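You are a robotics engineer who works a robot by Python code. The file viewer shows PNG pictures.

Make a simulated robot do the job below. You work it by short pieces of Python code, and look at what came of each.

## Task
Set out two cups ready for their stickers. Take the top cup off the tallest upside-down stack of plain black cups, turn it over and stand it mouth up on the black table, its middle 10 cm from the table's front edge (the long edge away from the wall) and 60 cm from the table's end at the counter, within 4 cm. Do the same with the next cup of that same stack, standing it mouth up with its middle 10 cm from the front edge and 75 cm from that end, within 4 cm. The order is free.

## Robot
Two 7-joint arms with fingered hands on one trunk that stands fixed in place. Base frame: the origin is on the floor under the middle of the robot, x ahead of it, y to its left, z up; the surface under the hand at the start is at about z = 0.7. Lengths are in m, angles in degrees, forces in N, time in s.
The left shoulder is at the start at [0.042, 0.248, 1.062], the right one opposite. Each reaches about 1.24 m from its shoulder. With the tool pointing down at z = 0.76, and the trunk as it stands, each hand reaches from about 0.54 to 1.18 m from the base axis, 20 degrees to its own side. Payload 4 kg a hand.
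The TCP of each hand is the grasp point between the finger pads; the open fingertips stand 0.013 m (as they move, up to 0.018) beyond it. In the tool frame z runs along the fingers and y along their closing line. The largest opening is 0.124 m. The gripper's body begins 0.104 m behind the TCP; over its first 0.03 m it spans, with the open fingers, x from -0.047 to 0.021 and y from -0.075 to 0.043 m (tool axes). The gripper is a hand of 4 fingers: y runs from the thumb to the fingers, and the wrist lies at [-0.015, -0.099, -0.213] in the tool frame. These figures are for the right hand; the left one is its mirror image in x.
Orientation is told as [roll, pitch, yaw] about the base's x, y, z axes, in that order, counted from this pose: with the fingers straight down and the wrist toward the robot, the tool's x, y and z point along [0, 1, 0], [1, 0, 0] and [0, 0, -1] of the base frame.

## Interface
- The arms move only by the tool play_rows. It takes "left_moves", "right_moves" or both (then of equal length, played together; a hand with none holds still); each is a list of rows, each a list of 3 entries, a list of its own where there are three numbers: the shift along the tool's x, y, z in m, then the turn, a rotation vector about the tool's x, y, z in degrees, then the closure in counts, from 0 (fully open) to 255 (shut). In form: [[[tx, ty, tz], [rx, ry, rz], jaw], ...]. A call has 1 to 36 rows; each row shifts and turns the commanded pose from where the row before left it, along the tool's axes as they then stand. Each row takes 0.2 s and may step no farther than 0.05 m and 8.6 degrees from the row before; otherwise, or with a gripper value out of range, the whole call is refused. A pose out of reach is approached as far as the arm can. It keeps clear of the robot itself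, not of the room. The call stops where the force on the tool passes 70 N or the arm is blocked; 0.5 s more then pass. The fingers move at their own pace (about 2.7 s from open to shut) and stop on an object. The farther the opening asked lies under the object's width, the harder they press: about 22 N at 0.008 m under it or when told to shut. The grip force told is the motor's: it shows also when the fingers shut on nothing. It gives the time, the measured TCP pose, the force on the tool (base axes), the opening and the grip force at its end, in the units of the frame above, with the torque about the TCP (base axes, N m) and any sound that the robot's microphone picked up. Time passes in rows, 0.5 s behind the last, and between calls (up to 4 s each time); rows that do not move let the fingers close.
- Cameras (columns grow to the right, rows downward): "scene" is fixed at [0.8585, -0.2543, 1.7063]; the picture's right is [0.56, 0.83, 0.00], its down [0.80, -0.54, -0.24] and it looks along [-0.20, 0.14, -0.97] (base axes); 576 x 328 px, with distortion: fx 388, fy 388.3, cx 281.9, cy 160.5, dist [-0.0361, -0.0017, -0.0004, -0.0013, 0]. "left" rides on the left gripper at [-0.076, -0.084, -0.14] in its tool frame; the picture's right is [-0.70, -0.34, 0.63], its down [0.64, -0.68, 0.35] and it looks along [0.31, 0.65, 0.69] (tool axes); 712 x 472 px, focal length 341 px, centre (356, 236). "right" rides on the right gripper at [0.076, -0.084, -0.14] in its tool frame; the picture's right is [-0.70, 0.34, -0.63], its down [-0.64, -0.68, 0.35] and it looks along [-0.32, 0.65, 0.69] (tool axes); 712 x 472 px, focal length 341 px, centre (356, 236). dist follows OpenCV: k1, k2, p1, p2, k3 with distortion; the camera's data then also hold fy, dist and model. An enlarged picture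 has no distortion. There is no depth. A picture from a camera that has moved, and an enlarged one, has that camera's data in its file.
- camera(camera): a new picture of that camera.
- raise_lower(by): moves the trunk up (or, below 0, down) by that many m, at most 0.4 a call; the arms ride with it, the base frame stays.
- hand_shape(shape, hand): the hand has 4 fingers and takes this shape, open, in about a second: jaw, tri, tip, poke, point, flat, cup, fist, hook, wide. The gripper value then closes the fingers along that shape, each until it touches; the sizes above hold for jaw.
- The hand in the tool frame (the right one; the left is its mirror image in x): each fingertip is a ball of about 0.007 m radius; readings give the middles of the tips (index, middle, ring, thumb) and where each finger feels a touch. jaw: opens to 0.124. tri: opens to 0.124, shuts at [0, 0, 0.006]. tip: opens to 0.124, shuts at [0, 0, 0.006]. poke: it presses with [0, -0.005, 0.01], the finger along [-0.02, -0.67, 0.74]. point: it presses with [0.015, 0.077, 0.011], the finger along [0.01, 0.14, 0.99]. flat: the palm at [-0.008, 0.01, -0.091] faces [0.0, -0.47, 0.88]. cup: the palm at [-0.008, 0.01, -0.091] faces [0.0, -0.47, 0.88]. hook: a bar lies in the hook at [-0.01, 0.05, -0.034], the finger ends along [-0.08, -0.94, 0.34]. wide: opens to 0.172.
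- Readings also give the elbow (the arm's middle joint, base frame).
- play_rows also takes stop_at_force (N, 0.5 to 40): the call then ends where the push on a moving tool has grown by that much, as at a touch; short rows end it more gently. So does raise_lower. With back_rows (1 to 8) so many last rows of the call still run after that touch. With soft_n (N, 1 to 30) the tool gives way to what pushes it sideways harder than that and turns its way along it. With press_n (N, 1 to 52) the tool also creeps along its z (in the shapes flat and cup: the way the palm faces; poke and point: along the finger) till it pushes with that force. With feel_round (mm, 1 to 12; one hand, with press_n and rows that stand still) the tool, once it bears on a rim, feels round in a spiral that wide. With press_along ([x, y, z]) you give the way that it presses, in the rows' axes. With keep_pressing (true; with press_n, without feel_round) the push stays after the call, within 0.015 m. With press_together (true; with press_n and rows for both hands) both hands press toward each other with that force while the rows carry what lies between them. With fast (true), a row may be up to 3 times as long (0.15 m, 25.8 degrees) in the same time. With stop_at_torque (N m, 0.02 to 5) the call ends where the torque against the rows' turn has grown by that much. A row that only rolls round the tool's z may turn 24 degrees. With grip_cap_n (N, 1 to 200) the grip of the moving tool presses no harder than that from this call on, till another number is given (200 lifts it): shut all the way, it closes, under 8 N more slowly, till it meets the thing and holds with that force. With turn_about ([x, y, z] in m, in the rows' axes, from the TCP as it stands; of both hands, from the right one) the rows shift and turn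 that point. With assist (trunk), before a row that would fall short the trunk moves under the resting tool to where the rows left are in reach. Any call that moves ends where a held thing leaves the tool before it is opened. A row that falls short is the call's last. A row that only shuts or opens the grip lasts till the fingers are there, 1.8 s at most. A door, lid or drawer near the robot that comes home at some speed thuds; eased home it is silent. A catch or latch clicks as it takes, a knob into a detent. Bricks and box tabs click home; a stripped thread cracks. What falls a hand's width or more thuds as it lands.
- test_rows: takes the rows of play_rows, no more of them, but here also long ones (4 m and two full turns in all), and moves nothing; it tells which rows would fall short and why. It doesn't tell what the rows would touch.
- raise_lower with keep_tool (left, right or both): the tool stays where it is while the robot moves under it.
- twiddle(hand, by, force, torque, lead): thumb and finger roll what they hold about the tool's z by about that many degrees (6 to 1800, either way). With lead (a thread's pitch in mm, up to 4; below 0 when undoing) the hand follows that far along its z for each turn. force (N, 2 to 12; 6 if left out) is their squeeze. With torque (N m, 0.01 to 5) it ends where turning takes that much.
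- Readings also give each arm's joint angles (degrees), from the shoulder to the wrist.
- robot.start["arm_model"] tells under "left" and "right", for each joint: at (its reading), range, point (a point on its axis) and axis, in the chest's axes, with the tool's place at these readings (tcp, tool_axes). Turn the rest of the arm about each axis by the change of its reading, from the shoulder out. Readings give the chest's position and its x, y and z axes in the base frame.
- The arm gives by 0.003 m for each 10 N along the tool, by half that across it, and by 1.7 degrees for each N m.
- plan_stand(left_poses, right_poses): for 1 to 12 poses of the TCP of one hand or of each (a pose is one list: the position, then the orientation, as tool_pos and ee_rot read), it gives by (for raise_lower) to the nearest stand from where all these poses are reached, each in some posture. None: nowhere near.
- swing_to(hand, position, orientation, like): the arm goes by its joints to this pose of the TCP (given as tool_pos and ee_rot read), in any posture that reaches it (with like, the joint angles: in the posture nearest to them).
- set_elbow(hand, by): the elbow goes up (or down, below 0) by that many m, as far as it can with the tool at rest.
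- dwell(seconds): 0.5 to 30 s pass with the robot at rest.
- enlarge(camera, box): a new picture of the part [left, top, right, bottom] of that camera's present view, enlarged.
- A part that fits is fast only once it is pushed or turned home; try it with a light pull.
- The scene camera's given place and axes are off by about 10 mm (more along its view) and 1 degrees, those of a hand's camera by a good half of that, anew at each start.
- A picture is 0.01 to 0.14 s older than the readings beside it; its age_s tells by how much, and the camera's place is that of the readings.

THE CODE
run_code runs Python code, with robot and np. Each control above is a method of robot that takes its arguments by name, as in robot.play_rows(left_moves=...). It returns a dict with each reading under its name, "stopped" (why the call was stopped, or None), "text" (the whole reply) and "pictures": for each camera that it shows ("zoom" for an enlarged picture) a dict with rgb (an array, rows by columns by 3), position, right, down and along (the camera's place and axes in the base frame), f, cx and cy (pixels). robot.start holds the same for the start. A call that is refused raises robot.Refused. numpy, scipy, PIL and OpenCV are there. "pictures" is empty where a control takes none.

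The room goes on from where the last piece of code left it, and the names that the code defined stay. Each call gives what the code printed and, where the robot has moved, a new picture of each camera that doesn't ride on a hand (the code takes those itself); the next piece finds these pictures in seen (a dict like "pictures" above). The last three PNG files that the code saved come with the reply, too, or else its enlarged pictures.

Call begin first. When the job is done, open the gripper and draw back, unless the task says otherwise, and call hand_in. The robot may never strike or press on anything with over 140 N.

Request:
begin()

```text
The code runs in /workdir/runs/start0.
time: 0.0
left_tool_pos: [0.8617, 0.1498, 1.0392]
left_ee_rot: [0.1, 0.0, 0.0]
left_ft_force: [-0.4, 0.0, 0.2]
left_ft_torque: [0.05, 0.0, 0.03]
left_gripper_width: 0.1236
left_gripper_force: 0.1
left_shape: jaw
left_fingertips: [[-0.0083, 0.0694, 0.0049], [0.0095, 0.0688, 0.0049], [0.0264, 0.0707, -0.0007], [0.0002, -0.0692, 0.001]]
left_joint angles: [79.6, 21.8, -35.7, 92.5, 37.0, -107.5, 35.8]
left_elbow: [0.513, 0.4209, 0.928]
right_tool_pos: [0.595, -0.4507, 1.0631]
right_ee_rot: [0.2, 0.1, 0.0]
right_ft_force: [-0.7, -1.3, -0.3]
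right_ft_torque: [-0.01, -0.01, -0.02]
right_gripper_width: 0.1241
right_gripper_force: 0.1
right_shape: jaw
right_fingertips: [[0.0082, 0.0688, 0.0049], [-0.0089, 0.0686, 0.0056], [-0.0263, 0.0695, 0.0008], [0.0004, -0.0693, 0.0012]]
right_joint angles: [64.4, 68.0, -18.4, 122.8, 72.8, -102.1, 37.9]
right_elbow: [0.2311, -0.7238, 0.9738]
trunk travel left (down, up): [-0.225, 0.253]
chest position: [0.0086, -0.0028, 1.0657]
chest axes: [[0.9874, 0.0002, -0.1583], [0.0002, 1.0, 0.0024], [0.1583, -0.0024, 0.9874]]
at 0 s; pictures: scene
```

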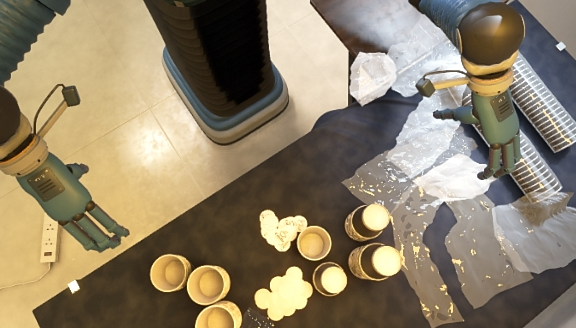

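```python
from PIL import Image
import cv2
def save(p,name,scale=1):
    im=Image.fromarray(np.asarray(p['rgb']).astype(np.uint8))
    if scale!=1: im=im.resize((int(im.width*scale),int(im.height*scale)),Image.LANCZOS)
    im.save(name)
print(robot.start.keys())
print({k:v for k,v in robot.start['pictures']['scene'].items() if k!='rgb'})
print(robot.start['arm_model'])
L=robot.camera(camera='left');R=robot.camera(camera='right')
print(L['text'])
save(L['pictures']['left'],'l.png',1.5);save(R['pictures']['right'],'r.png',1.5)
save(robot.start['pictures']['scene'],'s.png',2.5)
```

```text
dict_keys(['stopped', 'text', 'time', 'left_tool_pos', 'left_ee_rot', 'left_ft_force', 'left_ft_torque', 'left_gripper_width', 'left_gripper_force', 'left_shape', 'left_fingertips', 'left_joint angles', 'left_elbow', 'right_tool_pos', 'right_ee_rot', 'right_ft_force', 'right_ft_torque', 'right_gripper_width', 'right_gripper_force', 'right_shape', 'right_fingertips', 'right_joint angles', 'right_elbow', 'trunk travel left (down, up)', 'chest position', 'chest axes', 'pictures', 'arm_model'])
{'position': array([ 0.8585, -0.2543,  1.7063]), 'right': array([0.5593, 0.829 , 0.    ]), 'down': array([ 0.8044, -0.5427, -0.2418]), 'along': array([-0.2005,  0.1352, -0.9703]), 'f': 388.0, 'cx': 281.9, 'cy': 160.5, 'fy': 388.3, 'dist': array([-0.0361, -0.0017, -0.0004, -0.0013,  0.    ]), 'model': 'radial', 'age_s': 0.124}
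{'left': {'at': [79.58, 21.77, -35.67, 92.48, 37.0, -107.52, 35.82], 'range': [[-66.0, 170.0], [-23.0, 147.0], [-147.0, 147.0], [2.0, 144.0], [-164.0, 164.0], [-115.0, 115.0], [-172.0, 172.0]], 'point': [[0.034, 0.1653, 0.0009], [0.0341, 0.2506, 0.0007], [0.1767, 0.3083, -0.0248], [0.5225, 0.4233, -0.0566], [0.605, 0.3507, 0.0568], [0.7079, 0.1694, 0.308], [0.7477, 0.1693, 0.27]], 'axis': [[-0.0004, -1.0, 0.0023], [0.1755, 0.0022, 0.9845], [-0.9144, -0.3702, 0.1639], [0.194, -0.756, -0.6252], [-0.3155, 0.5554, -0.7694], [-0.4041, -0.8123, -0.4206], [-0.7238, 0.0028, 0.69]], 'slides': [False, False, False, False, False, False, False], 'tcp': [0.8404, 0.1536, 0.1138], 'tool_axes': [[0.0004, 1.0, -0.0037], [0.9867, 0.0002, 0.1629], [0.1629, -0.0037, -0.9866]]}, 'right': {'at': [64.37, 67.98, -18.45, 122.8, 72.81, -102.14, 37.93], 'range': [[-66.0, 170.0], [-23.0, 147.0], [-147.0, 147.0], [2.0, 144.0], [-164.0, 164.0], [-115.0, 115.0], [-172.0, 172.0]], 'point': [[0.0339, -0.1602, 0.0017], [0.0339, -0.2455, 0.0019], [0.0867, -0.3902, -0.0228], [0.2344, -0.7235, -0.0536], [0.3166, -0.6569, 0.0637], [0.4408, -0.46, 0.2924], [0.4806, -0.4601, 0.2544]], 'axis': [[-0.0004, -1.0, 0.0023], [-0.4277, -0.002, -0.9039], [0.3385, -0.9276, -0.1582], [-0.6597, -0.3538, 0.663], [0.3806, 0.6034, 0.7007], [0.4241, -0.7873, 0.4476], [0.7233, -0.0029, -0.6905]], 'slides': [False, False, False, False, False, False, False], 'tcp': [0.5732, -0.4458, 0.098], 'tool_axes': [[0.0005, 1.0, -0.0037], [0.9868, 0.0001, 0.1621], [0.1621, -0.0037, -0.9868]]}}
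taken
at 0 s; pictures: l.png, r.png, s.png
```

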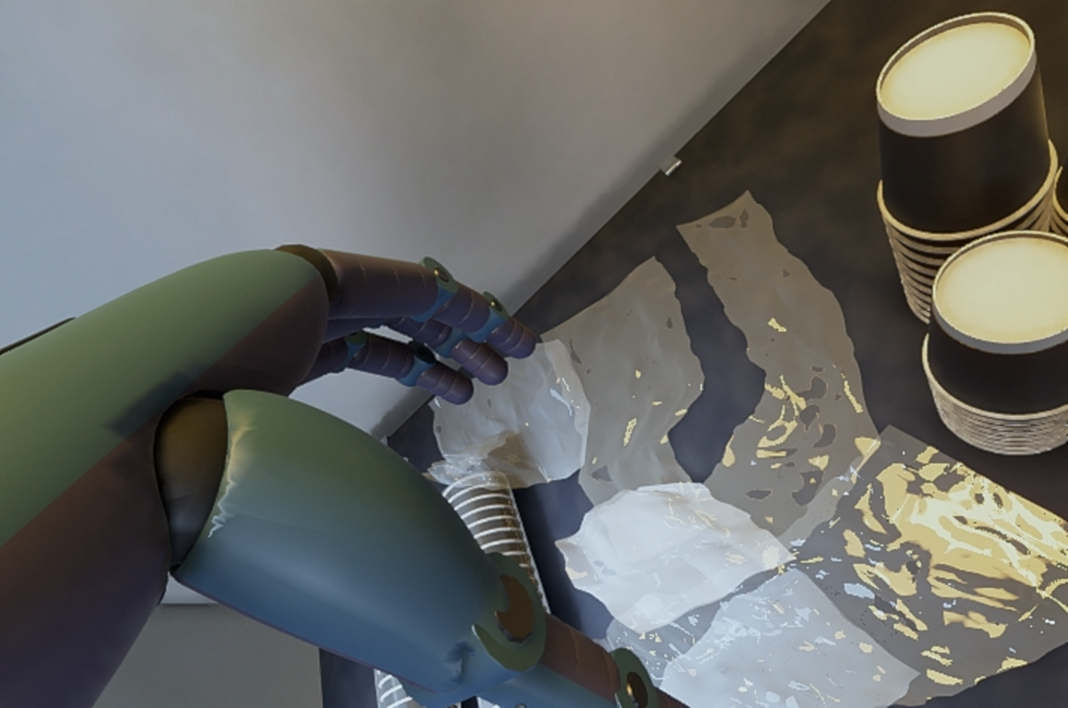

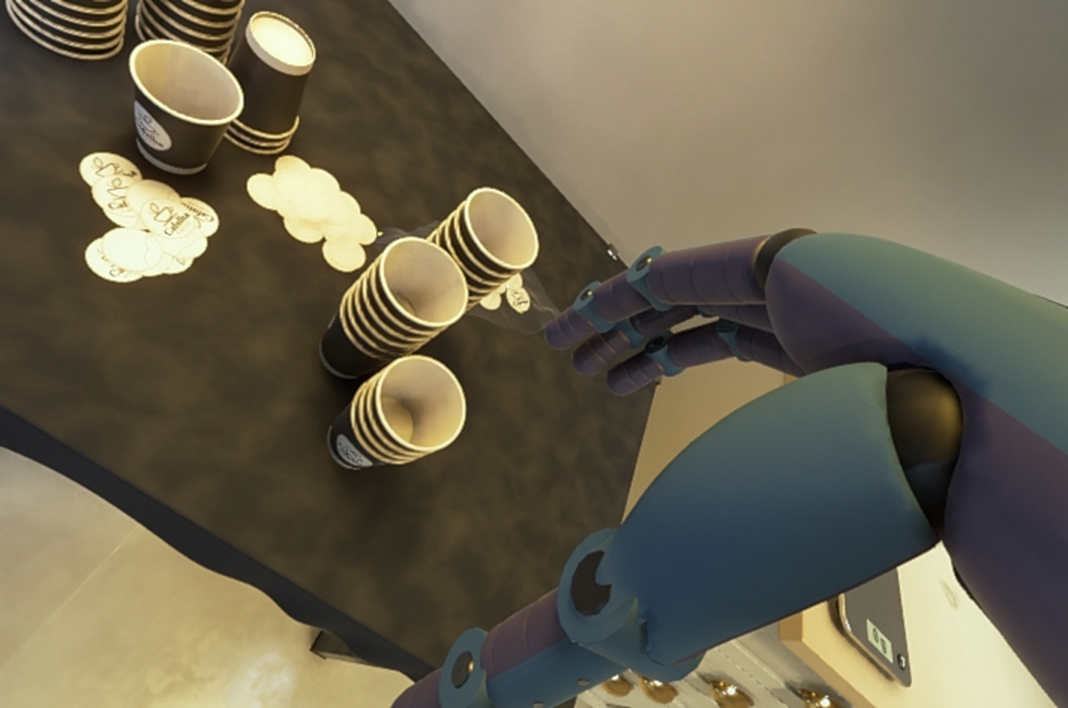

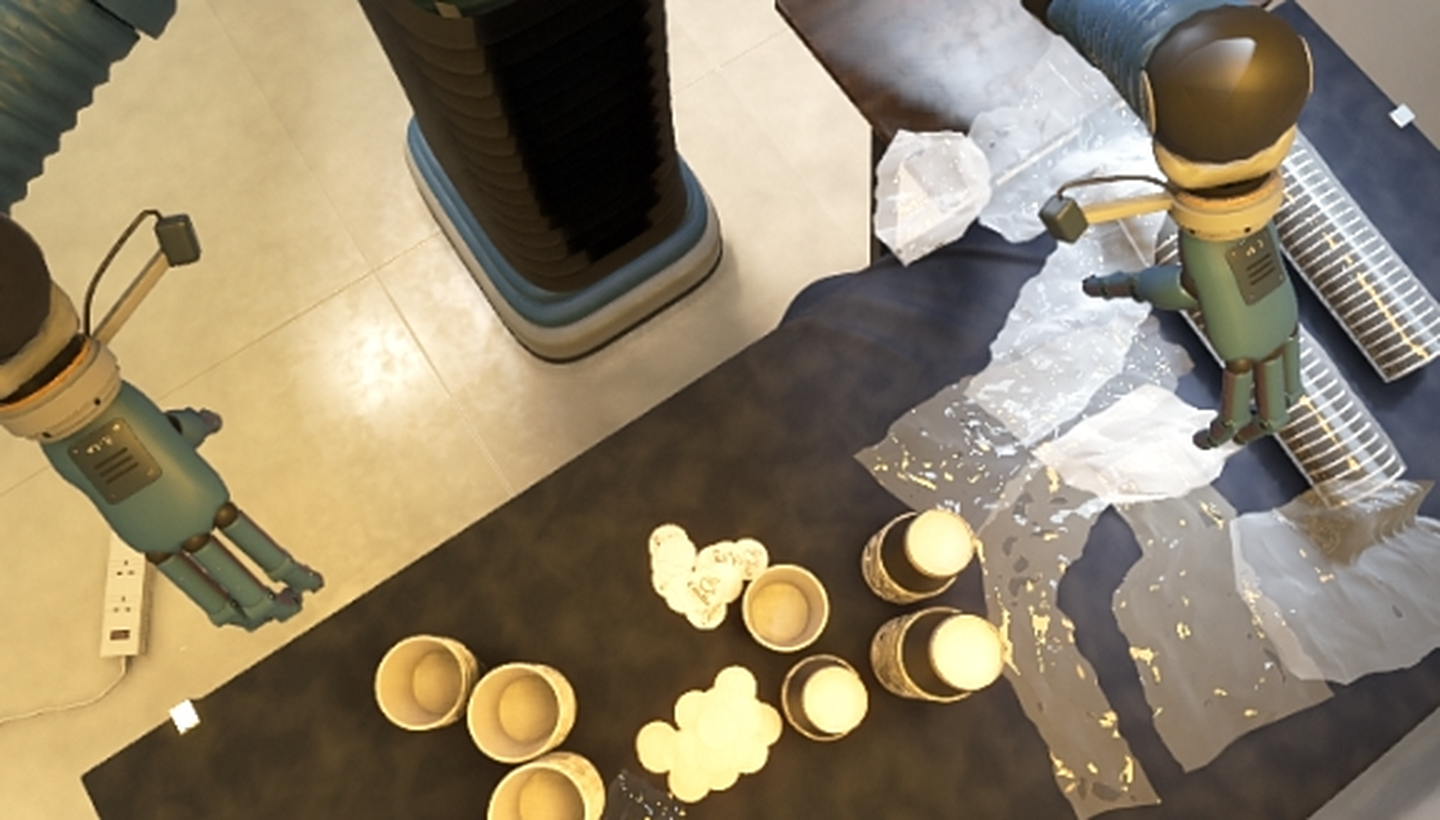

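```python
from scipy.spatial.transform import Rotation as Rot
np.set_printoptions(precision=4,suppress=True)
def ray(p,u,v):
    fx=p['f'];fy=p.get('fy',fx)
    if 'dist' in p and p['dist'] is not None:
        K=np.array([[fx,0,p['cx']],[0,fy,p['cy']],[0,0,1.]])
        x,y=cv2.undistortPoints(np.array([[[u,v]]],float),K,np.array(p['dist'],float))[0,0]
    else: x,y=(u-p['cx'])/fx,(v-p['cy'])/fy
    d=np.array(p['right'])*x+np.array(p['down'])*y+np.array(p['along'])
    return np.array(p['position']),d/np.linalg.norm(d)
def onz(p,u,v,z):
    o,d=ray(p,u,v);return o+d*(z-o[2])/d[2]
def proj(p,X):
    X=np.atleast_2d(X)-p['position']
    c=np.c_[X@p['right'],X@p['down'],X@p['along']]
    fx=p['f'];fy=p.get('fy',fx)
    K=np.array([[fx,0,p['cx']],[0,fy,p['cy']],[0,0,1.]])
    return cv2.projectPoints(c,np.zeros(3),np.zeros(3),K,np.array(p.get('dist',np.zeros(5)),float))[0][:,0]
def tri(*rs):
    A=np.zeros((3,3));b=np.zeros(3)
    for o,d in rs:
        M=np.eye(3)-np.outer(d,d);A+=M;b+=M@o
    X=np.linalg.solve(A,b)
    return X,[float(np.linalg.norm(np.cross(X-o,d))) for o,d in rs]
S0=robot.start['pictures']['scene'];L0=L['pictures']['left'];R0=R['pictures']['right']
print({k:v for k,v in L0.items() if k!='rgb'})
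for n,(u,v) in dict(corner=(83,776),e1=(500,503),e2=(770,332),end=(102,818),back1=(1320,815),back2=(1438,712)).items():
    print(n,onz(S0,u/2.5-.3,v/2.5-.3,0.7))
def sr(u,v): return ray(S0,u/2.5-.3,v/2.5-.3)
def lr(u,v): return ray(L0,u/1.5-.17,v/1.5-.17)
def rr(u,v): return ray(R0,u/1.5-.17,v/1.5-.17)
print('A',tri(sr(967,652),lr(956,67)))
print('B',tri(sr(939,543),lr(1012,287)))
print('C',tri(sr(835,700),rr(280,42)))
print('single',tri(sr(786,608),rr(186,82)))
print('sticker',tri(sr(667,541),rr(108,170)))
print('sticker',tri(sr(657,745),rr(344,253)))
z=robot.enlarge(camera='scene',box=[290,180,420,310])
save(z['pictures']['zoom'],'z.png')
print({k:v for k,v in z['pictures']['zoom'].items() if k!='rgb'},z['pictures']['zoom']['rgb'].shape)
```

```text
{'position': array([0.7783, 0.0713, 1.1799]), 'right': array([-0.338 , -0.6955, -0.634 ]), 'down': array([-0.6825,  0.6451, -0.3437]), 'along': array([ 0.6481,  0.3165, -0.6927]), 'f': 341.0, 'cx': 356.0, 'cy': 236.0, 'age_s': 0.123}
corner [ 0.6225 -0.8405  0.7   ]
e1 [ 0.6207 -0.3526  0.7   ]
e2 [ 0.6248 -0.0119  0.7   ]
end [ 0.6685 -0.842   0.7   ]
back1 [1.3397 0.1549 0.7   ]
back2 [1.3375 0.3228 0.7   ]
A (array([ 0.9779, -0.0882,  0.9139]), [0.0038441502463252343, 0.0038441502463248812])
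B (array([ 0.8973, -0.0383,  0.8477]), [0.006243902681138698, 0.006243902681138711])
C (array([ 0.9588, -0.1765,  0.8132]), [0.01112900616901939, 0.011129006169019408])
single (array([ 0.8677, -0.1629,  0.7854]), [0.01297851276203245, 0.012978512762032376])
sticker (array([ 0.7494, -0.213 ,  0.8032]), [0.022935254809554762, 0.02293525480955455])
sticker (array([ 0.9113, -0.3408,  0.689 ]), [0.009122062057088685, 0.009122062057088756])
{'position': array([ 0.8585, -0.2543,  1.7063]), 'right': array([0.5593, 0.829 , 0.    ]), 'down': array([ 0.8044, -0.5427, -0.2418]), 'along': array([-0.2005,  0.1352, -0.9703]), 'f': 961.8, 'cx': 104.5, 'cy': -48.4, 'age_s': 0.124} (326, 576, 3)
at 0 s; pictures: z.png
```

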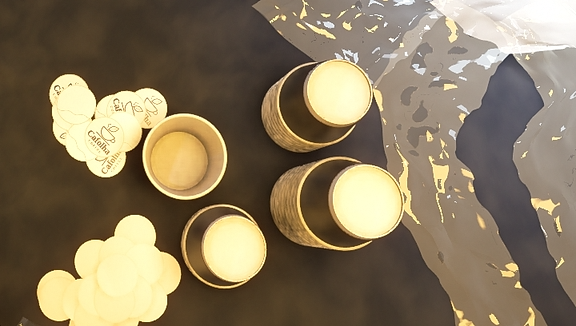

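```python
RB=np.array([[0,1,0],[1,0,0],[0,0,-1.]]).T
def e2R(e): return Rot.from_euler('xyz',e,degrees=True).as_matrix()@RB
def R2e(R): return Rot.from_matrix(R@RB.T).as_euler('xyz',degrees=True)
ST=dict(robot.start)
JAW={'left':0,'right':0}
def upd(r):
    for k,v in r.items():
        if k not in('pictures',): ST[k]=v
    return r
def pose(h): return np.array(ST[h+'_tool_pos'],float),e2R(ST[h+'_ee_rot'])
def mkrows(p0,R0_,p1,R1,jaw,step=0.03,astep=6,n=None):
    rv=Rot.from_matrix(R0_.T@R1).as_rotvec()
    if n is None: n=int(max(1,np.ceil(np.linalg.norm(p1-p0)/step),np.ceil(np.degrees(np.linalg.norm(rv))/astep)))
    rows=[];Rc=R0_.copy()
    for i in range(n):
        rows.append([(Rc.T@((p1-p0)/n)).tolist(),np.degrees(rv/n).tolist(),int(jaw)])
        Rc=Rc@Rot.from_rotvec(rv/n).as_matrix()
    return rows
def brief(h,r=None):
    print(h,'stop:',ST.get('stopped'),'pos',ST[h+'_tool_pos'],'rot',ST[h+'_ee_rot'],'F',ST[h+'_ft_force'],'T',ST[h+'_ft_torque'],'w',ST[h+'_gripper_width'],'gf',ST[h+'_gripper_force'],'q',ST[h+'_joint angles'],'elb',ST[h+'_elbow'])
def move(h,p=None,R=None,test=False,step=0.03,astep=6,full=False,**kw):
    p0,R0_=pose(h)
    p=p0 if p is None else np.array(p,float); R=R0_ if R is None else R
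    rows=mkrows(p0,R0_,p,R,JAW[h],step,astep)
    if test:
        r=robot.test_rows(**{h+'_moves':rows});print(r['text']);return r
    while rows:
        r=upd(robot.play_rows(**{h+'_moves':rows[:36]},**kw));rows=rows[36:]
        if r['stopped']: break
    if full: print(r['text'])
    else: brief(h)
    return r
def cam(h,name=None,scale=1.5):
    p=robot.camera(camera=h)['pictures'][h]
    if name: save(p,name,scale)
    return p
move('right',[0.66,-0.27,1.05],e2R([0,-10,45]),test=True)
move('right',[0.66,-0.27,1.05],e2R([0,-10,45]),full=True)
R1=cam('right','r.png')
```

```text
every row is in reach
right fingertips at the last pose, as now bent (base frame): [[0.702, -0.215, 1.059], [0.714, -0.227, 1.06], [0.726, -0.239, 1.065], [0.611, -0.317, 1.04]]
time: 2.8
left_tool_pos: [0.8613, 0.1501, 1.0392]
left_ee_rot: [0.1, 0.1, 0.0]
left_ft_force: [0.2, -0.9, 0.4]
left_ft_torque: [-0.03, -0.01, -0.01]
left_gripper_width: 0.1236
left_gripper_force: 0.0
left_shape: jaw
left_fingertips: [[-0.0083, 0.0694, 0.0049], [0.0095, 0.0688, 0.0049], [0.0264, 0.0707, -0.0007], [0.0002, -0.0692, 0.001]]
left_joint angles: [79.6, 21.7, -35.7, 92.6, 37.0, -107.7, 35.8]
left_elbow: [0.513, 0.4209, 0.928]
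right_tool_pos: [0.6586, -0.2696, 1.0526]
right_ee_rot: [-0.4, -9.9, 44.9]
right_ft_force: [-0.4, 0.0, -1.2]
right_ft_torque: [-0.01, 0.03, 0.03]
right_gripper_width: 0.1241
right_gripper_force: 0.1
right_shape: jaw
right_fingertips: [[0.0082, 0.0688, 0.0049], [-0.0089, 0.0686, 0.0056], [-0.0263, 0.0695, 0.0008], [0.0004, -0.0693, 0.0012]]
right_joint angles: [67.3, 49.6, -23.0, 119.0, 81.1, -89.4, 8.5]
right_elbow: [0.3494, -0.6355, 0.9099]
right joints allow a turn about the tool's z of: [160.0, -180.0]
trunk travel left (down, up): [-0.225, 0.253]
chest position: [0.0092, -0.0014, 1.0656]
chest axes: [[0.9873, 0.0004, -0.1588], [-0.0001, 1.0, 0.0016], [0.1588, -0.0016, 0.9873]]
at 3 s; pictures: scene, r.png
```

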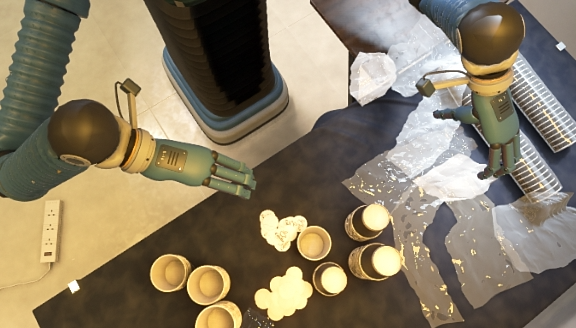

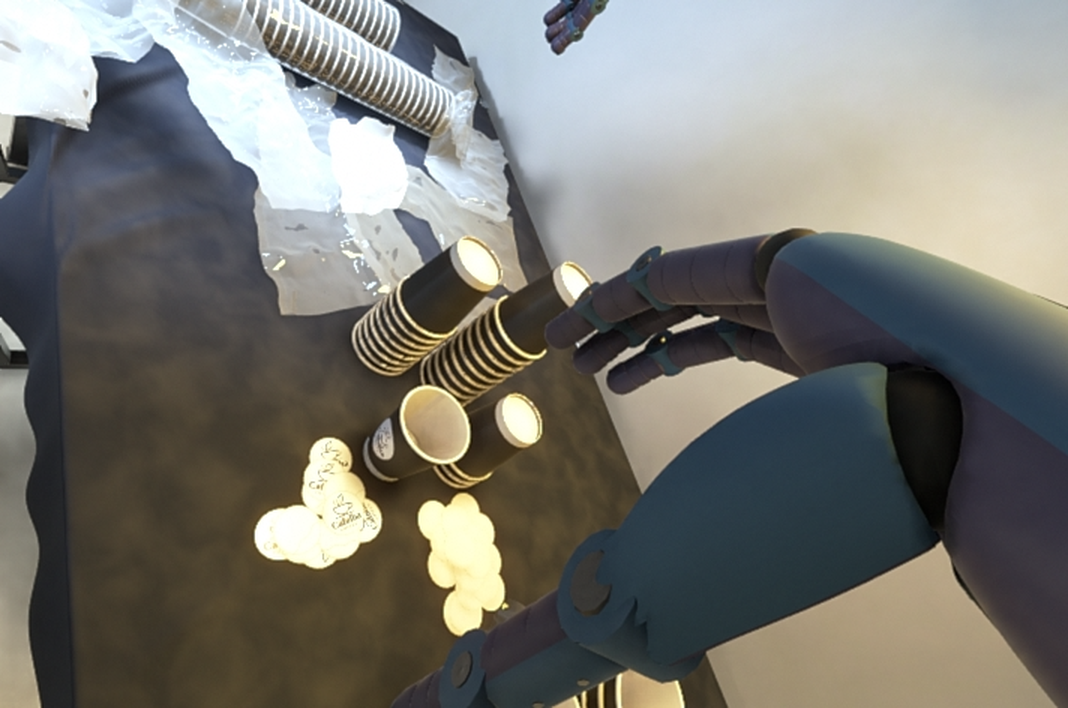

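```python
move('right',[0.76,-0.30,1.02],e2R([0,-15,30]))
R2=cam('right','r2.png')
z=robot.enlarge(camera='right',box=[150,0,450,260])
Z2=z['pictures']['zoom'];save(Z2,'z.png',1.5)
print({k:v for k,v in Z2.items() if k!='rgb'},Z2['rgb'].shape)
```

```text
right stop: None pos [0.761, -0.299, 1.0206] rot [0.4, -15.0, 30.1] F [-0.9, 0.1, -0.4] T [-0.02, 0.01, 0.03] w 0.1241 gf 0.1 q [65.0, 47.8, -25.0, 111.6, 66.5, -81.7, 12.4] elb [0.3596, -0.6222, 0.89]
{'position': array([ 0.6224, -0.2927,  1.1344]), 'right': array([ 0.4928, -0.5258,  0.6932]), 'down': array([-0.1711, -0.8397, -0.5153]), 'along': array([ 0.8532,  0.1354, -0.5038]), 'f': 619.1, 'cx': 457.7, 'cy': 428.4, 'age_s': 0.098} (472, 712, 3)
at 4 s; pictures: scene, r2.png, z.png
```

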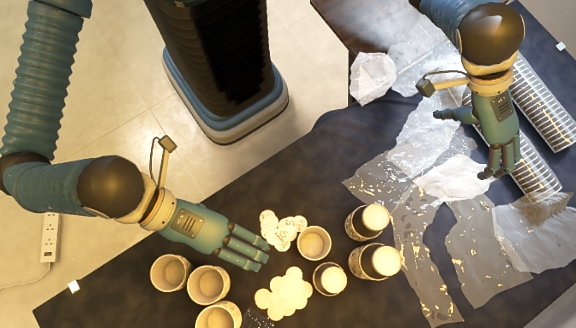

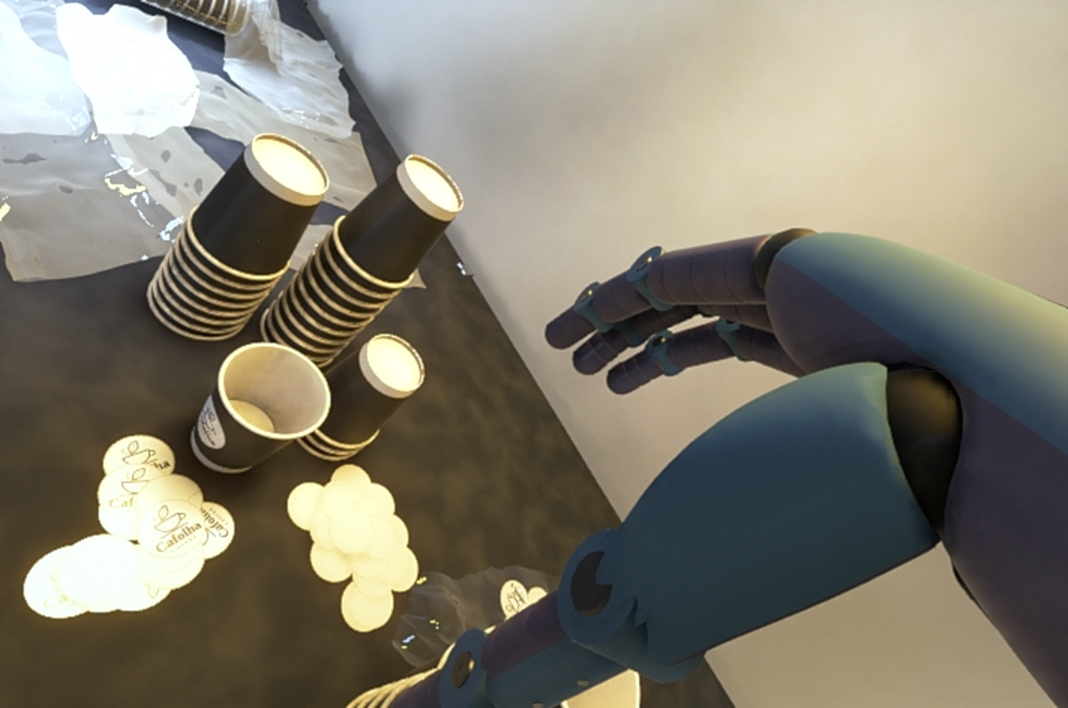

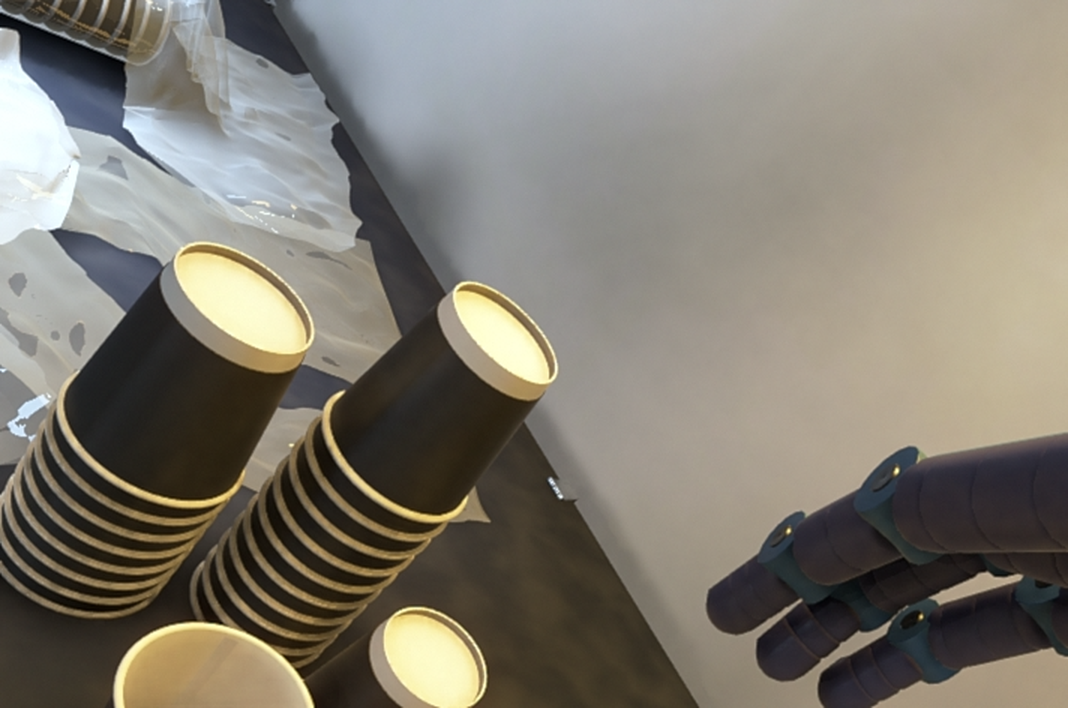

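```python
move('left',[0.82,0.10,1.05],e2R([0,-10,-40]))
L1=cam('left','l1.png')
def P(p,u,v,s=1.5): return ray(p,(u+.5)/s-.5,(v+.5)/s-.5)
print('A',tri(P(R2,433,186),P(R1,573,284),P(L0,956,67),P(S0,967,652,2.5)))
print('A',tri(P(R2,433,186),P(L0,956,67)))
print('B',tri(P(R2,289,166),P(R1,479,261),P(L0,1012,287),P(S0,939,543,2.5)))
print('C',tri(P(R2,395,363),P(R1,520,418),P(R0,280,42),P(S0,835,700,2.5)))
print('C',tri(P(R2,395,363),P(R1,520,418),P(R0,280,42)))
print('single',tri(P(R2,274,390),P(R1,435,425),P(R0,186,82)))
print('sticker',tri(P(R2,367,606),P(R1,463,613),P(R0,344,253)))
print('sticker',tri(P(R2,138,459),P(R1,330,455),P(R0,108,170)))
```

```text
left stop: None pos [0.8202, 0.098, 1.0494] rot [-0.1, -10.2, -39.9] F [-0.1, -0.5, 0.6] T [0.0, 0.0, 0.02] w 0.1236 gf 0.0 q [74.4, 22.6, -29.3, 99.3, 56.5, -93.4, 8.0] elb [0.499, 0.4294, 0.8884]
A (array([ 0.9684, -0.079 ,  0.9312]), [0.0061606518035959455, 0.008053086334204122, 0.006031762171472284, 0.01452531156656867])
A (array([ 0.9593, -0.0773,  0.9368]), [0.0018197348439571539, 0.0018197348439573256])
B (array([ 0.8883, -0.0313,  0.8827]), [0.008393387108609205, 0.005212985238493553, 0.008456729606185036, 0.018027596073326733])
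C (array([ 0.9587, -0.173 ,  0.8083]), [0.0043472734127167345, 0.0024943623092335064, 0.008503061295871764, 0.014301304911082773])
C (array([ 0.9245, -0.1806,  0.838 ]), [0.0006564877155164814, 0.001767316621496227, 0.001440058380020339])
single (array([ 0.8251, -0.1744,  0.8271]), [0.0004970958171623149, 0.0022951564234984538, 0.0018007808994663158])
sticker (array([ 0.8684, -0.336 ,  0.7368]), [0.0005759330001353063, 0.0022027114067082864, 0.0026020561792864335])
sticker (array([ 0.774 , -0.1629,  0.7349]), [0.0007791972337543182, 0.002510489318662526, 0.002098682650026254])
at 6 s; pictures: scene, l1.png
```

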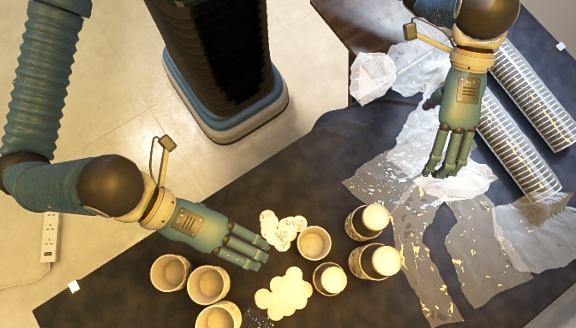

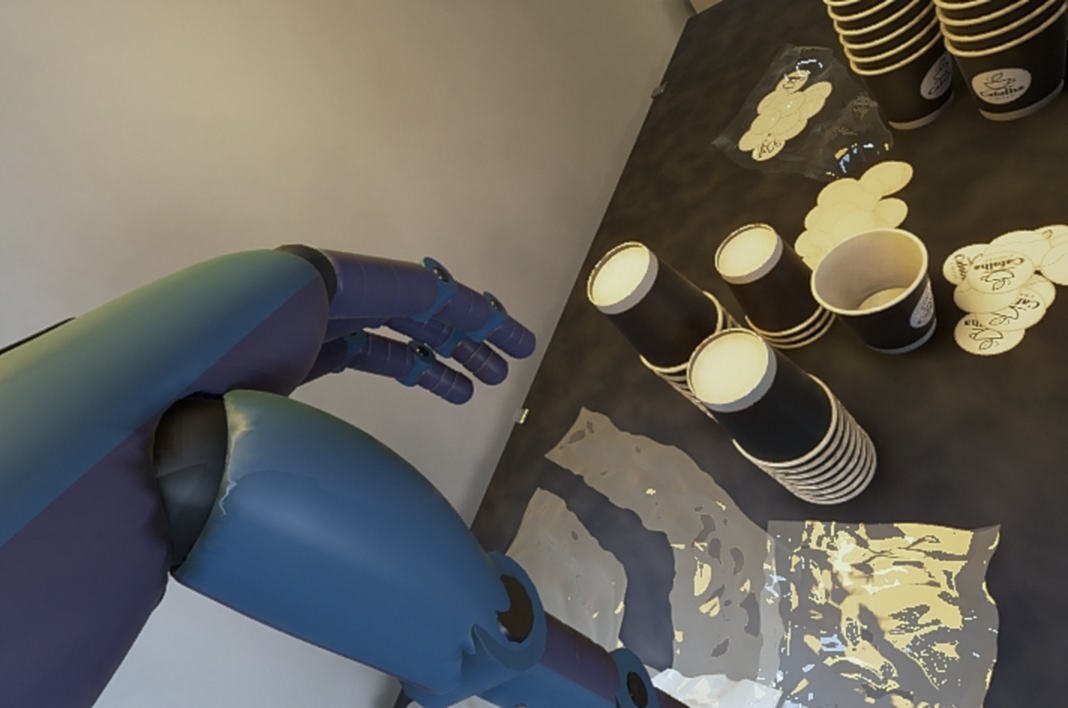

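```python
from scipy.optimize import least_squares
VIEWS={'R0':(R0,'right',1.5),'R1':(R1,'right',1.5),'R2':(R2,'right',1.5),'L0':(L0,'left',1.5),'L1':(L1,'left',1.5),'S0':(S0,'scene',2.5)}
OBS={
'A':dict(R2=(433,186),L0=(956,67),L1=(619,274),S0=(967,652)),
'B':dict(R2=(289,166),R1=(479,261),L1=(728,367),S0=(939,543)),
'C':dict(R2=(395,363),R1=(520,418),R0=(280,42),L1=(746,251),S0=(835,700)),
'single':dict(R2=(274,390),R1=(435,425),R0=(186,82),L1=(870,272),S0=(786,608)),
'st1':dict(R2=(367,606),R1=(463,613),R0=(344,253),L1=(886,179),S0=(657,745)),
'st2':dict(R2=(138,459),R1=(330,455),R0=(108,170),L1=(988,332),S0=(748,556)),
'pc1':dict(R2=(14,281),R1=(281,315),L1=(1000,525),S0=(853,457)),
'pc2':dict(R2=(425,288),L1=(583,406),L0=(749,191)),
'pc3':dict(L1=(545,457),L0=(677,226),S0=(1160,803)),
'pc4':dict(L1=(538,487),L0=(655,257),S0=(1186,771)),
'clip1':dict(R2=(464,268),L1=(521,416),L0=(671,165)),
'clip2':dict(R0=(613,252),L1=(659,91)),
'U1':dict(R0=(423,403),S0=(425,682)),
'U2':dict(R0=(422,283),S0=(520,712)),
}
CAL={k:np.zeros(6) for k in('left','right','scene')}
def cor(p,c):
    if isinstance(c,str): c=CAL[c]
    M=np.c_[p['right'],p['down'],p['along']]
    q=dict(p);M2=M@Rot.from_rotvec(c[3:]).as_matrix()
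    q['position']=p['position']+M@c[:3];q['right'],q['down'],q['along']=M2.T
    return q
def BA():
    names=list(OBS)
    X0=[tri(*[P(VIEWS[v][0],*uv,VIEWS[v][2]) for v,uv in OBS[n].items()])[0] for n in names]
    def res(x,show=False):
        C=dict(left=x[:6],right=x[6:12],scene=x[12:18]);X=x[18:].reshape(-1,3);r=[]
        V={v:cor(p,C[c]) for v,(p,c,s) in VIEWS.items()}
        for n,Xi in zip(names,X):
            for v,uv in OBS[n].items():
                s=VIEWS[v][2];e=proj(V[v],Xi)[0]-((np.array(uv)+.5)/s-.5);r+=list(e/1.2)
                if show and np.linalg.norm(e)>2: print(n,v,e)
        for k,sc in(('left',.55),('right',.55),('scene',1)):
            r+=list(C[k][:3]/(0.008*sc))+list(C[k][3:]/(np.radians(.8)*sc))
        return np.array(r)
    s=least_squares(res,np.r_[np.zeros(18),np.ravel(X0)],loss='soft_l1',x_scale=0.01)
    res(s.x,True)
    CAL.update(left=s.x[:6],right=s.x[6:12],scene=s.x[12:18])
    for k in CAL: print(k,CAL[k][:3],np.degrees(CAL[k][3:]))
    PT=dict(zip(names,s.x[18:].reshape(-1,3)))
    for n in PT: print(n,PT[n])
    return PT
PT=BA()
```

```text
left [-0.     -0.0054  0.011 ] [0.2268 0.4196 0.2112]
right [-0.0033 -0.0002  0.0087] [ 0.0734  0.1656 -0.4094]
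scene [ 0.0016 -0.0048 -0.0138] [ 1.2801 -0.2201 -0.177 ]
A [ 0.9642 -0.0766  0.9333]
B [ 0.8841 -0.0283  0.884 ]
C [ 0.9453 -0.1736  0.8177]
single [ 0.8522 -0.1611  0.7912]
st1 [ 0.8942 -0.3363  0.7034]
st2 [ 0.7905 -0.1549  0.7058]
pc1 [ 0.7655 -0.0046  0.7143]
pc2 [ 1.1844 -0.0336  0.7072]
pc3 [1.2172 0.0437 0.7076]
pc4 [1.209  0.0844 0.7051]
clip1 [ 1.3003 -0.0025  0.7072]
clip2 [ 1.3116 -0.6517  0.7026]
U1 [ 0.731  -0.4695  0.838 ]
U2 [ 0.8013 -0.4064  0.8658]
at 6 s; pictures: none, as the robot has not moved
```

```python
from PIL import ImageDraw
def tips(h):
    p,R=pose(h);return p+np.array(ST[h+'_fingertips'])@R.T
def overlay(p,name,pts=(),lines=(),scale=2,box=None):
    im=Image.fromarray(np.asarray(p['rgb']).astype(np.uint8));im=im.resize((int(im.width*scale),int(im.height*scale)),Image.BICUBIC)
    d=ImageDraw.Draw(im)
    for X,c in pts:
        for u,v in (proj(p,X)+.5)*scale-.5: d.ellipse([u-2,v-2,u+2,v+2],fill=c)
    for X,c in lines:
        d.line([tuple(q) for q in (proj(p,X)+.5)*scale-.5],fill=c,width=1)
    if box: im=im.crop([int(b*scale) for b in box])
    im.save(name)
def circ(c,r,a=(0,0,1)):
    a=np.array(a,float);a/=np.linalg.norm(a);e=np.cross(a,[1,0.1,0.2]);e/=np.linalg.norm(e);f=np.cross(a,e)
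    t=np.linspace(0,2*np.pi,49);return np.array(c)+r*(np.outer(np.cos(t),e)+np.outer(np.sin(t),f))
A=PT['A']
ls=[(circ(A,0.029),'red'),(circ(A-[0,0,.088],0.041),'cyan'),(circ([A[0],A[1],.706],0.041),'lime'),(circ(PT['B'],0.029),'red'),(circ(PT['B']-[0,0,.088],0.041),'cyan'),(circ(PT['single'],0.041),'cyan'),(circ(PT['single']-[0,0,.088],0.029),'red')]
R2c=cor(R2,'right');L1c=cor(L1,'left')
overlay(R2c,'a.png',[(tips('right'),'red')],ls+[],3.5,[80,60,460,330])
overlay(L1c,'b.png',[(tips('left'),'red')],ls,3.5,[270,120,650,360])
print(proj(R2,tips('right')),proj(R2c,tips('right')))
print(proj(L1,tips('left')),proj(L1c,tips('left')))
Sc=cor(S0,'scene')
for n,(u,v) in dict(corner=(83,776),e0=(250,668),e1=(500,503),e2=(770,332),end=(102,818),back1=(1320,815),back2=(1438,712)).items():
    print(n,onz(Sc,u/2.5-.3,v/2.5-.3,0.704))
R1c=cor(R1,'right');R0c=cor(R0,'right')
for u,v in[(72,690),(63,400),(57,170)]: print('R1 edge',onz(R1c,u/1.5,v/1.5,.704))
for u,v in[(0,405),(300,592),(430,668),(660,385),(625,520)]: print('R0 edge',onz(R0c,u/1.5,v/1.5,.704))
```

```text
[[366.3154 220.3007]
 [383.3374 237.8726]
 [406.1371 251.1347]
 [272.1834 466.0892]] [[371.2692 220.5055]
 [388.6829 238.9125]
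 [412.1931 252.8577]
 [272.6884 483.3271]]
[[346.2152 220.2915]
 [328.2107 238.4274]
 [304.9515 249.728 ]
 [437.8787 463.1962]] [[343.2475 229.4891]
 [324.3876 248.4368]
 [299.9671 260.3133]
 [443.9781 500.0759]]
corner [ 0.6018 -0.8349  0.704 ]
e0 [ 0.6011 -0.6434  0.704 ]
e1 [ 0.5968 -0.3427  0.704 ]
e2 [0.5988 0.0038 0.704 ]
end [ 0.6485 -0.8356  0.704 ]
back1 [1.3199 0.1711 0.704 ]
back2 [1.3179 0.3408 0.704 ]
R1 edge [ 0.5978 -0.279   0.704 ]
R1 edge [ 0.6002 -0.0866  0.704 ]
R1 edge [0.6036 0.1296 0.704 ]
R0 edge [ 0.5988 -0.255   0.704 ]
R0 edge [ 0.5957 -0.506   0.704 ]
R0 edge [ 0.5973 -0.6501  0.704 ]
R0 edge [ 1.135  -0.8424  0.704 ]
R0 edge [ 0.87   -0.8404  0.704 ]
at 6 s; pictures: a.png, b.png
```

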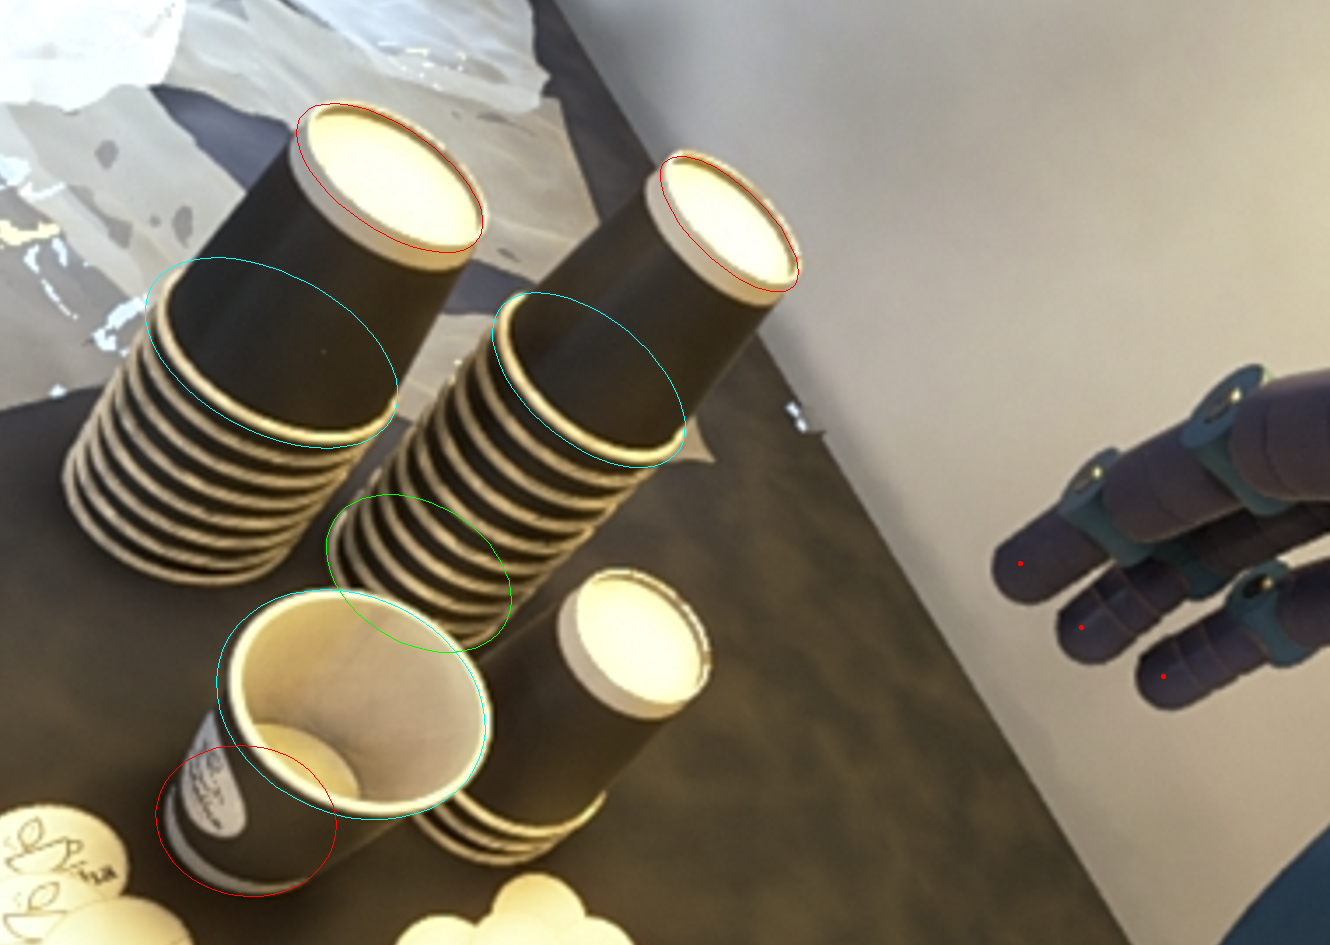

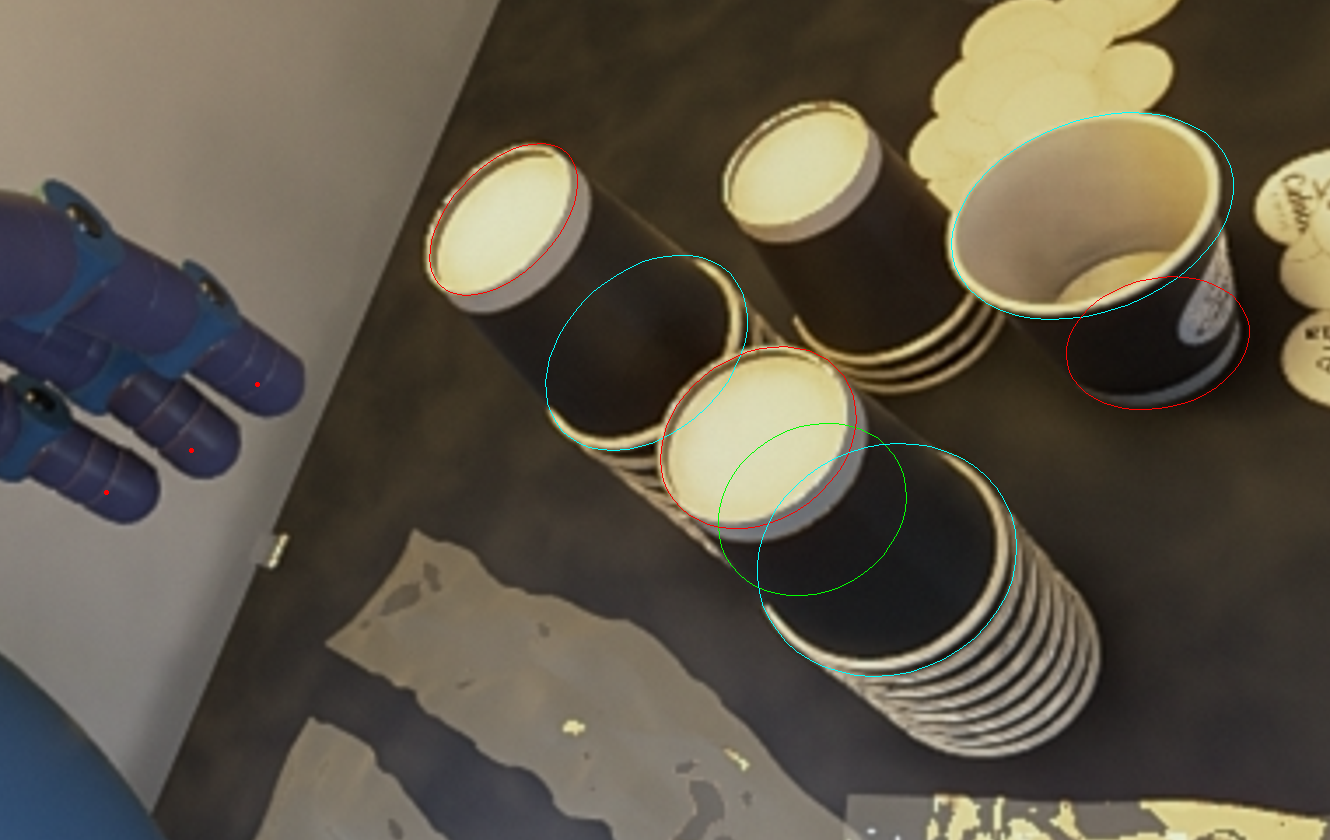

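```python
def grip(h,j,n=1,**kw):
    JAW[h]=j
    return upd(robot.play_rows(**{h+'_moves':[[[0,0,0],[0,0,0],int(j)]]*n},**kw))
r=upd(robot.hand_shape(shape='tri',hand='left'));print(ST['left_fingertips'],ST['left_gripper_width'])
for j in(40,70,100,130):
    grip('left',j);print(j,ST['left_gripper_width'],ST['left_fingertips'],ST['time'])
cam('left','l.png')
grip('left',50)
r=upd(robot.hand_shape(shape='tri',hand='right'));print(ST['right_fingertips'],ST['right_gripper_width'])
for u,v in[(58,584),(25,590),(100,612),(150,608)]: print('stickers',onz(R2c,u/1.5,v/1.5,.705))
print(robot.plan_stand(left_poses=[[0.964,-0.077,0.92,0,0,10],[0.964,-0.077,1.05,0,0,10],[0.8,-0.08,1.08,-90,0,0]],right_poses=[[0.8,-0.14,1.08,90,0,0],[0.70,-0.238,0.78,0,0,0],[0.70,-0.088,0.78,0,0,0]])['text'])
```

```text
[[-0.0099, 0.0695, 0.0048], [0.0095, 0.0688, 0.0049], [0.024, -0.011, -0.0604], [0.0002, -0.0692, 0.001]] 0.1237
40 0.104 [[-0.009, 0.0593, 0.0056], [0.0085, 0.059, 0.0053], [0.0245, -0.0111, -0.0671], [0.0001, -0.0596, 0.0042]] 9.1
70 0.0898 [[-0.009, 0.0523, 0.0052], [0.0091, 0.0521, 0.0051], [0.0226, -0.0112, -0.0678], [-0.0004, -0.0555, 0.0064]] 10.1
100 0.0745 [[-0.0089, 0.0445, 0.0047], [0.0075, 0.0446, 0.005], [0.0241, -0.0108, -0.0666], [0.0001, -0.0451, 0.0051]] 11.5
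130 0.0603 [[-0.0093, 0.0362, 0.0045], [0.0091, 0.0368, 0.0045], [0.0244, -0.0099, -0.0676], [0.0002, -0.0379, 0.006]] 12.6
[[0.0081, 0.0689, 0.0043], [-0.0089, 0.0686, 0.0056], [-0.024, -0.0097, -0.0644], [0.0004, -0.0693, 0.0012]] 0.1241
stickers [ 0.727  -0.2162  0.705 ]
stickers [ 0.7135 -0.2118  0.705 ]
stickers [ 0.7389 -0.2424  0.705 ]
stickers [ 0.7615 -0.2543  0.705 ]
by: 0.0
at 15 s; pictures: scene, l.png
```

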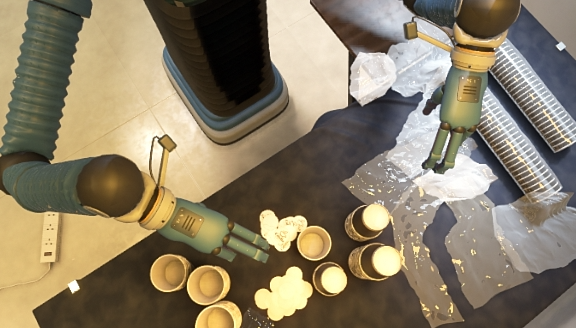

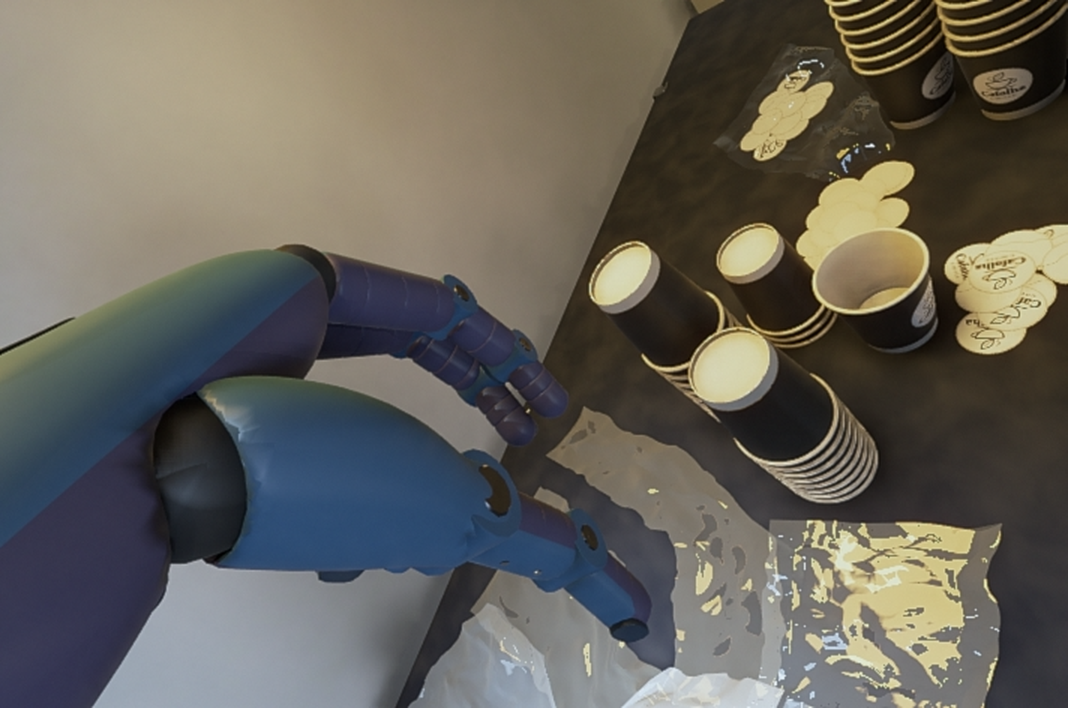

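```python
move('left',[0.964,-0.077,1.03],e2R([0,0,5]),test=True)
move('left',[0.964,-0.077,1.03],e2R([0,0,5]))
L2=cam('left','l2.png')
move('left',[0.964,-0.077,0.965],e2R([0,0,5]),step=0.015)
L3=cam('left');R3=cam('right')
def cuplines(top,a=(0,0,-1)):
    a=np.array(a,float);return [(circ(top,0.028,a),'red'),(circ(np.array(top)+a*0.088,0.040,a),'cyan')]
At=A+[0,0,0.002]
overlay(cor(L3,'left'),'a.png',[(tips('left'),'red')],cuplines(At),2)
overlay(cor(R3,'right'),'b.png',[(tips('left'),'red')],cuplines(At),4,[150,0,450,250])
```

```text
every row is in reach
left fingertips at the last pose, as now bent (base frame): [[1.021, -0.081, 1.026], [1.02, -0.064, 1.026], [0.952, -0.054, 1.098], [0.907, -0.082, 1.027]]
left stop: None pos [0.9657, -0.0791, 1.031] rot [0.2, -0.4, 5.2] F [-0.8, -0.3, -0.5] T [0.01, 0.0, -0.01] w 0.1002 gf 0.1 q [92.1, 1.9, -50.5, 62.2, 32.3, -95.7, 45.7] elb [0.5648, 0.2354, 1.0267]
left stop: None pos [0.9626, -0.076, 0.9635] rot [0.0, 0.0, 4.6] F [-0.2, -0.4, -0.5] T [0.01, -0.01, 0.01] w 0.1002 gf 0.0 q [87.2, 3.6, -51.8, 65.5, 31.3, -93.3, 47.2] elb [0.5548, 0.2524, 0.9827]
at 20 s; pictures: scene, l2.png, a.png, b.png
```

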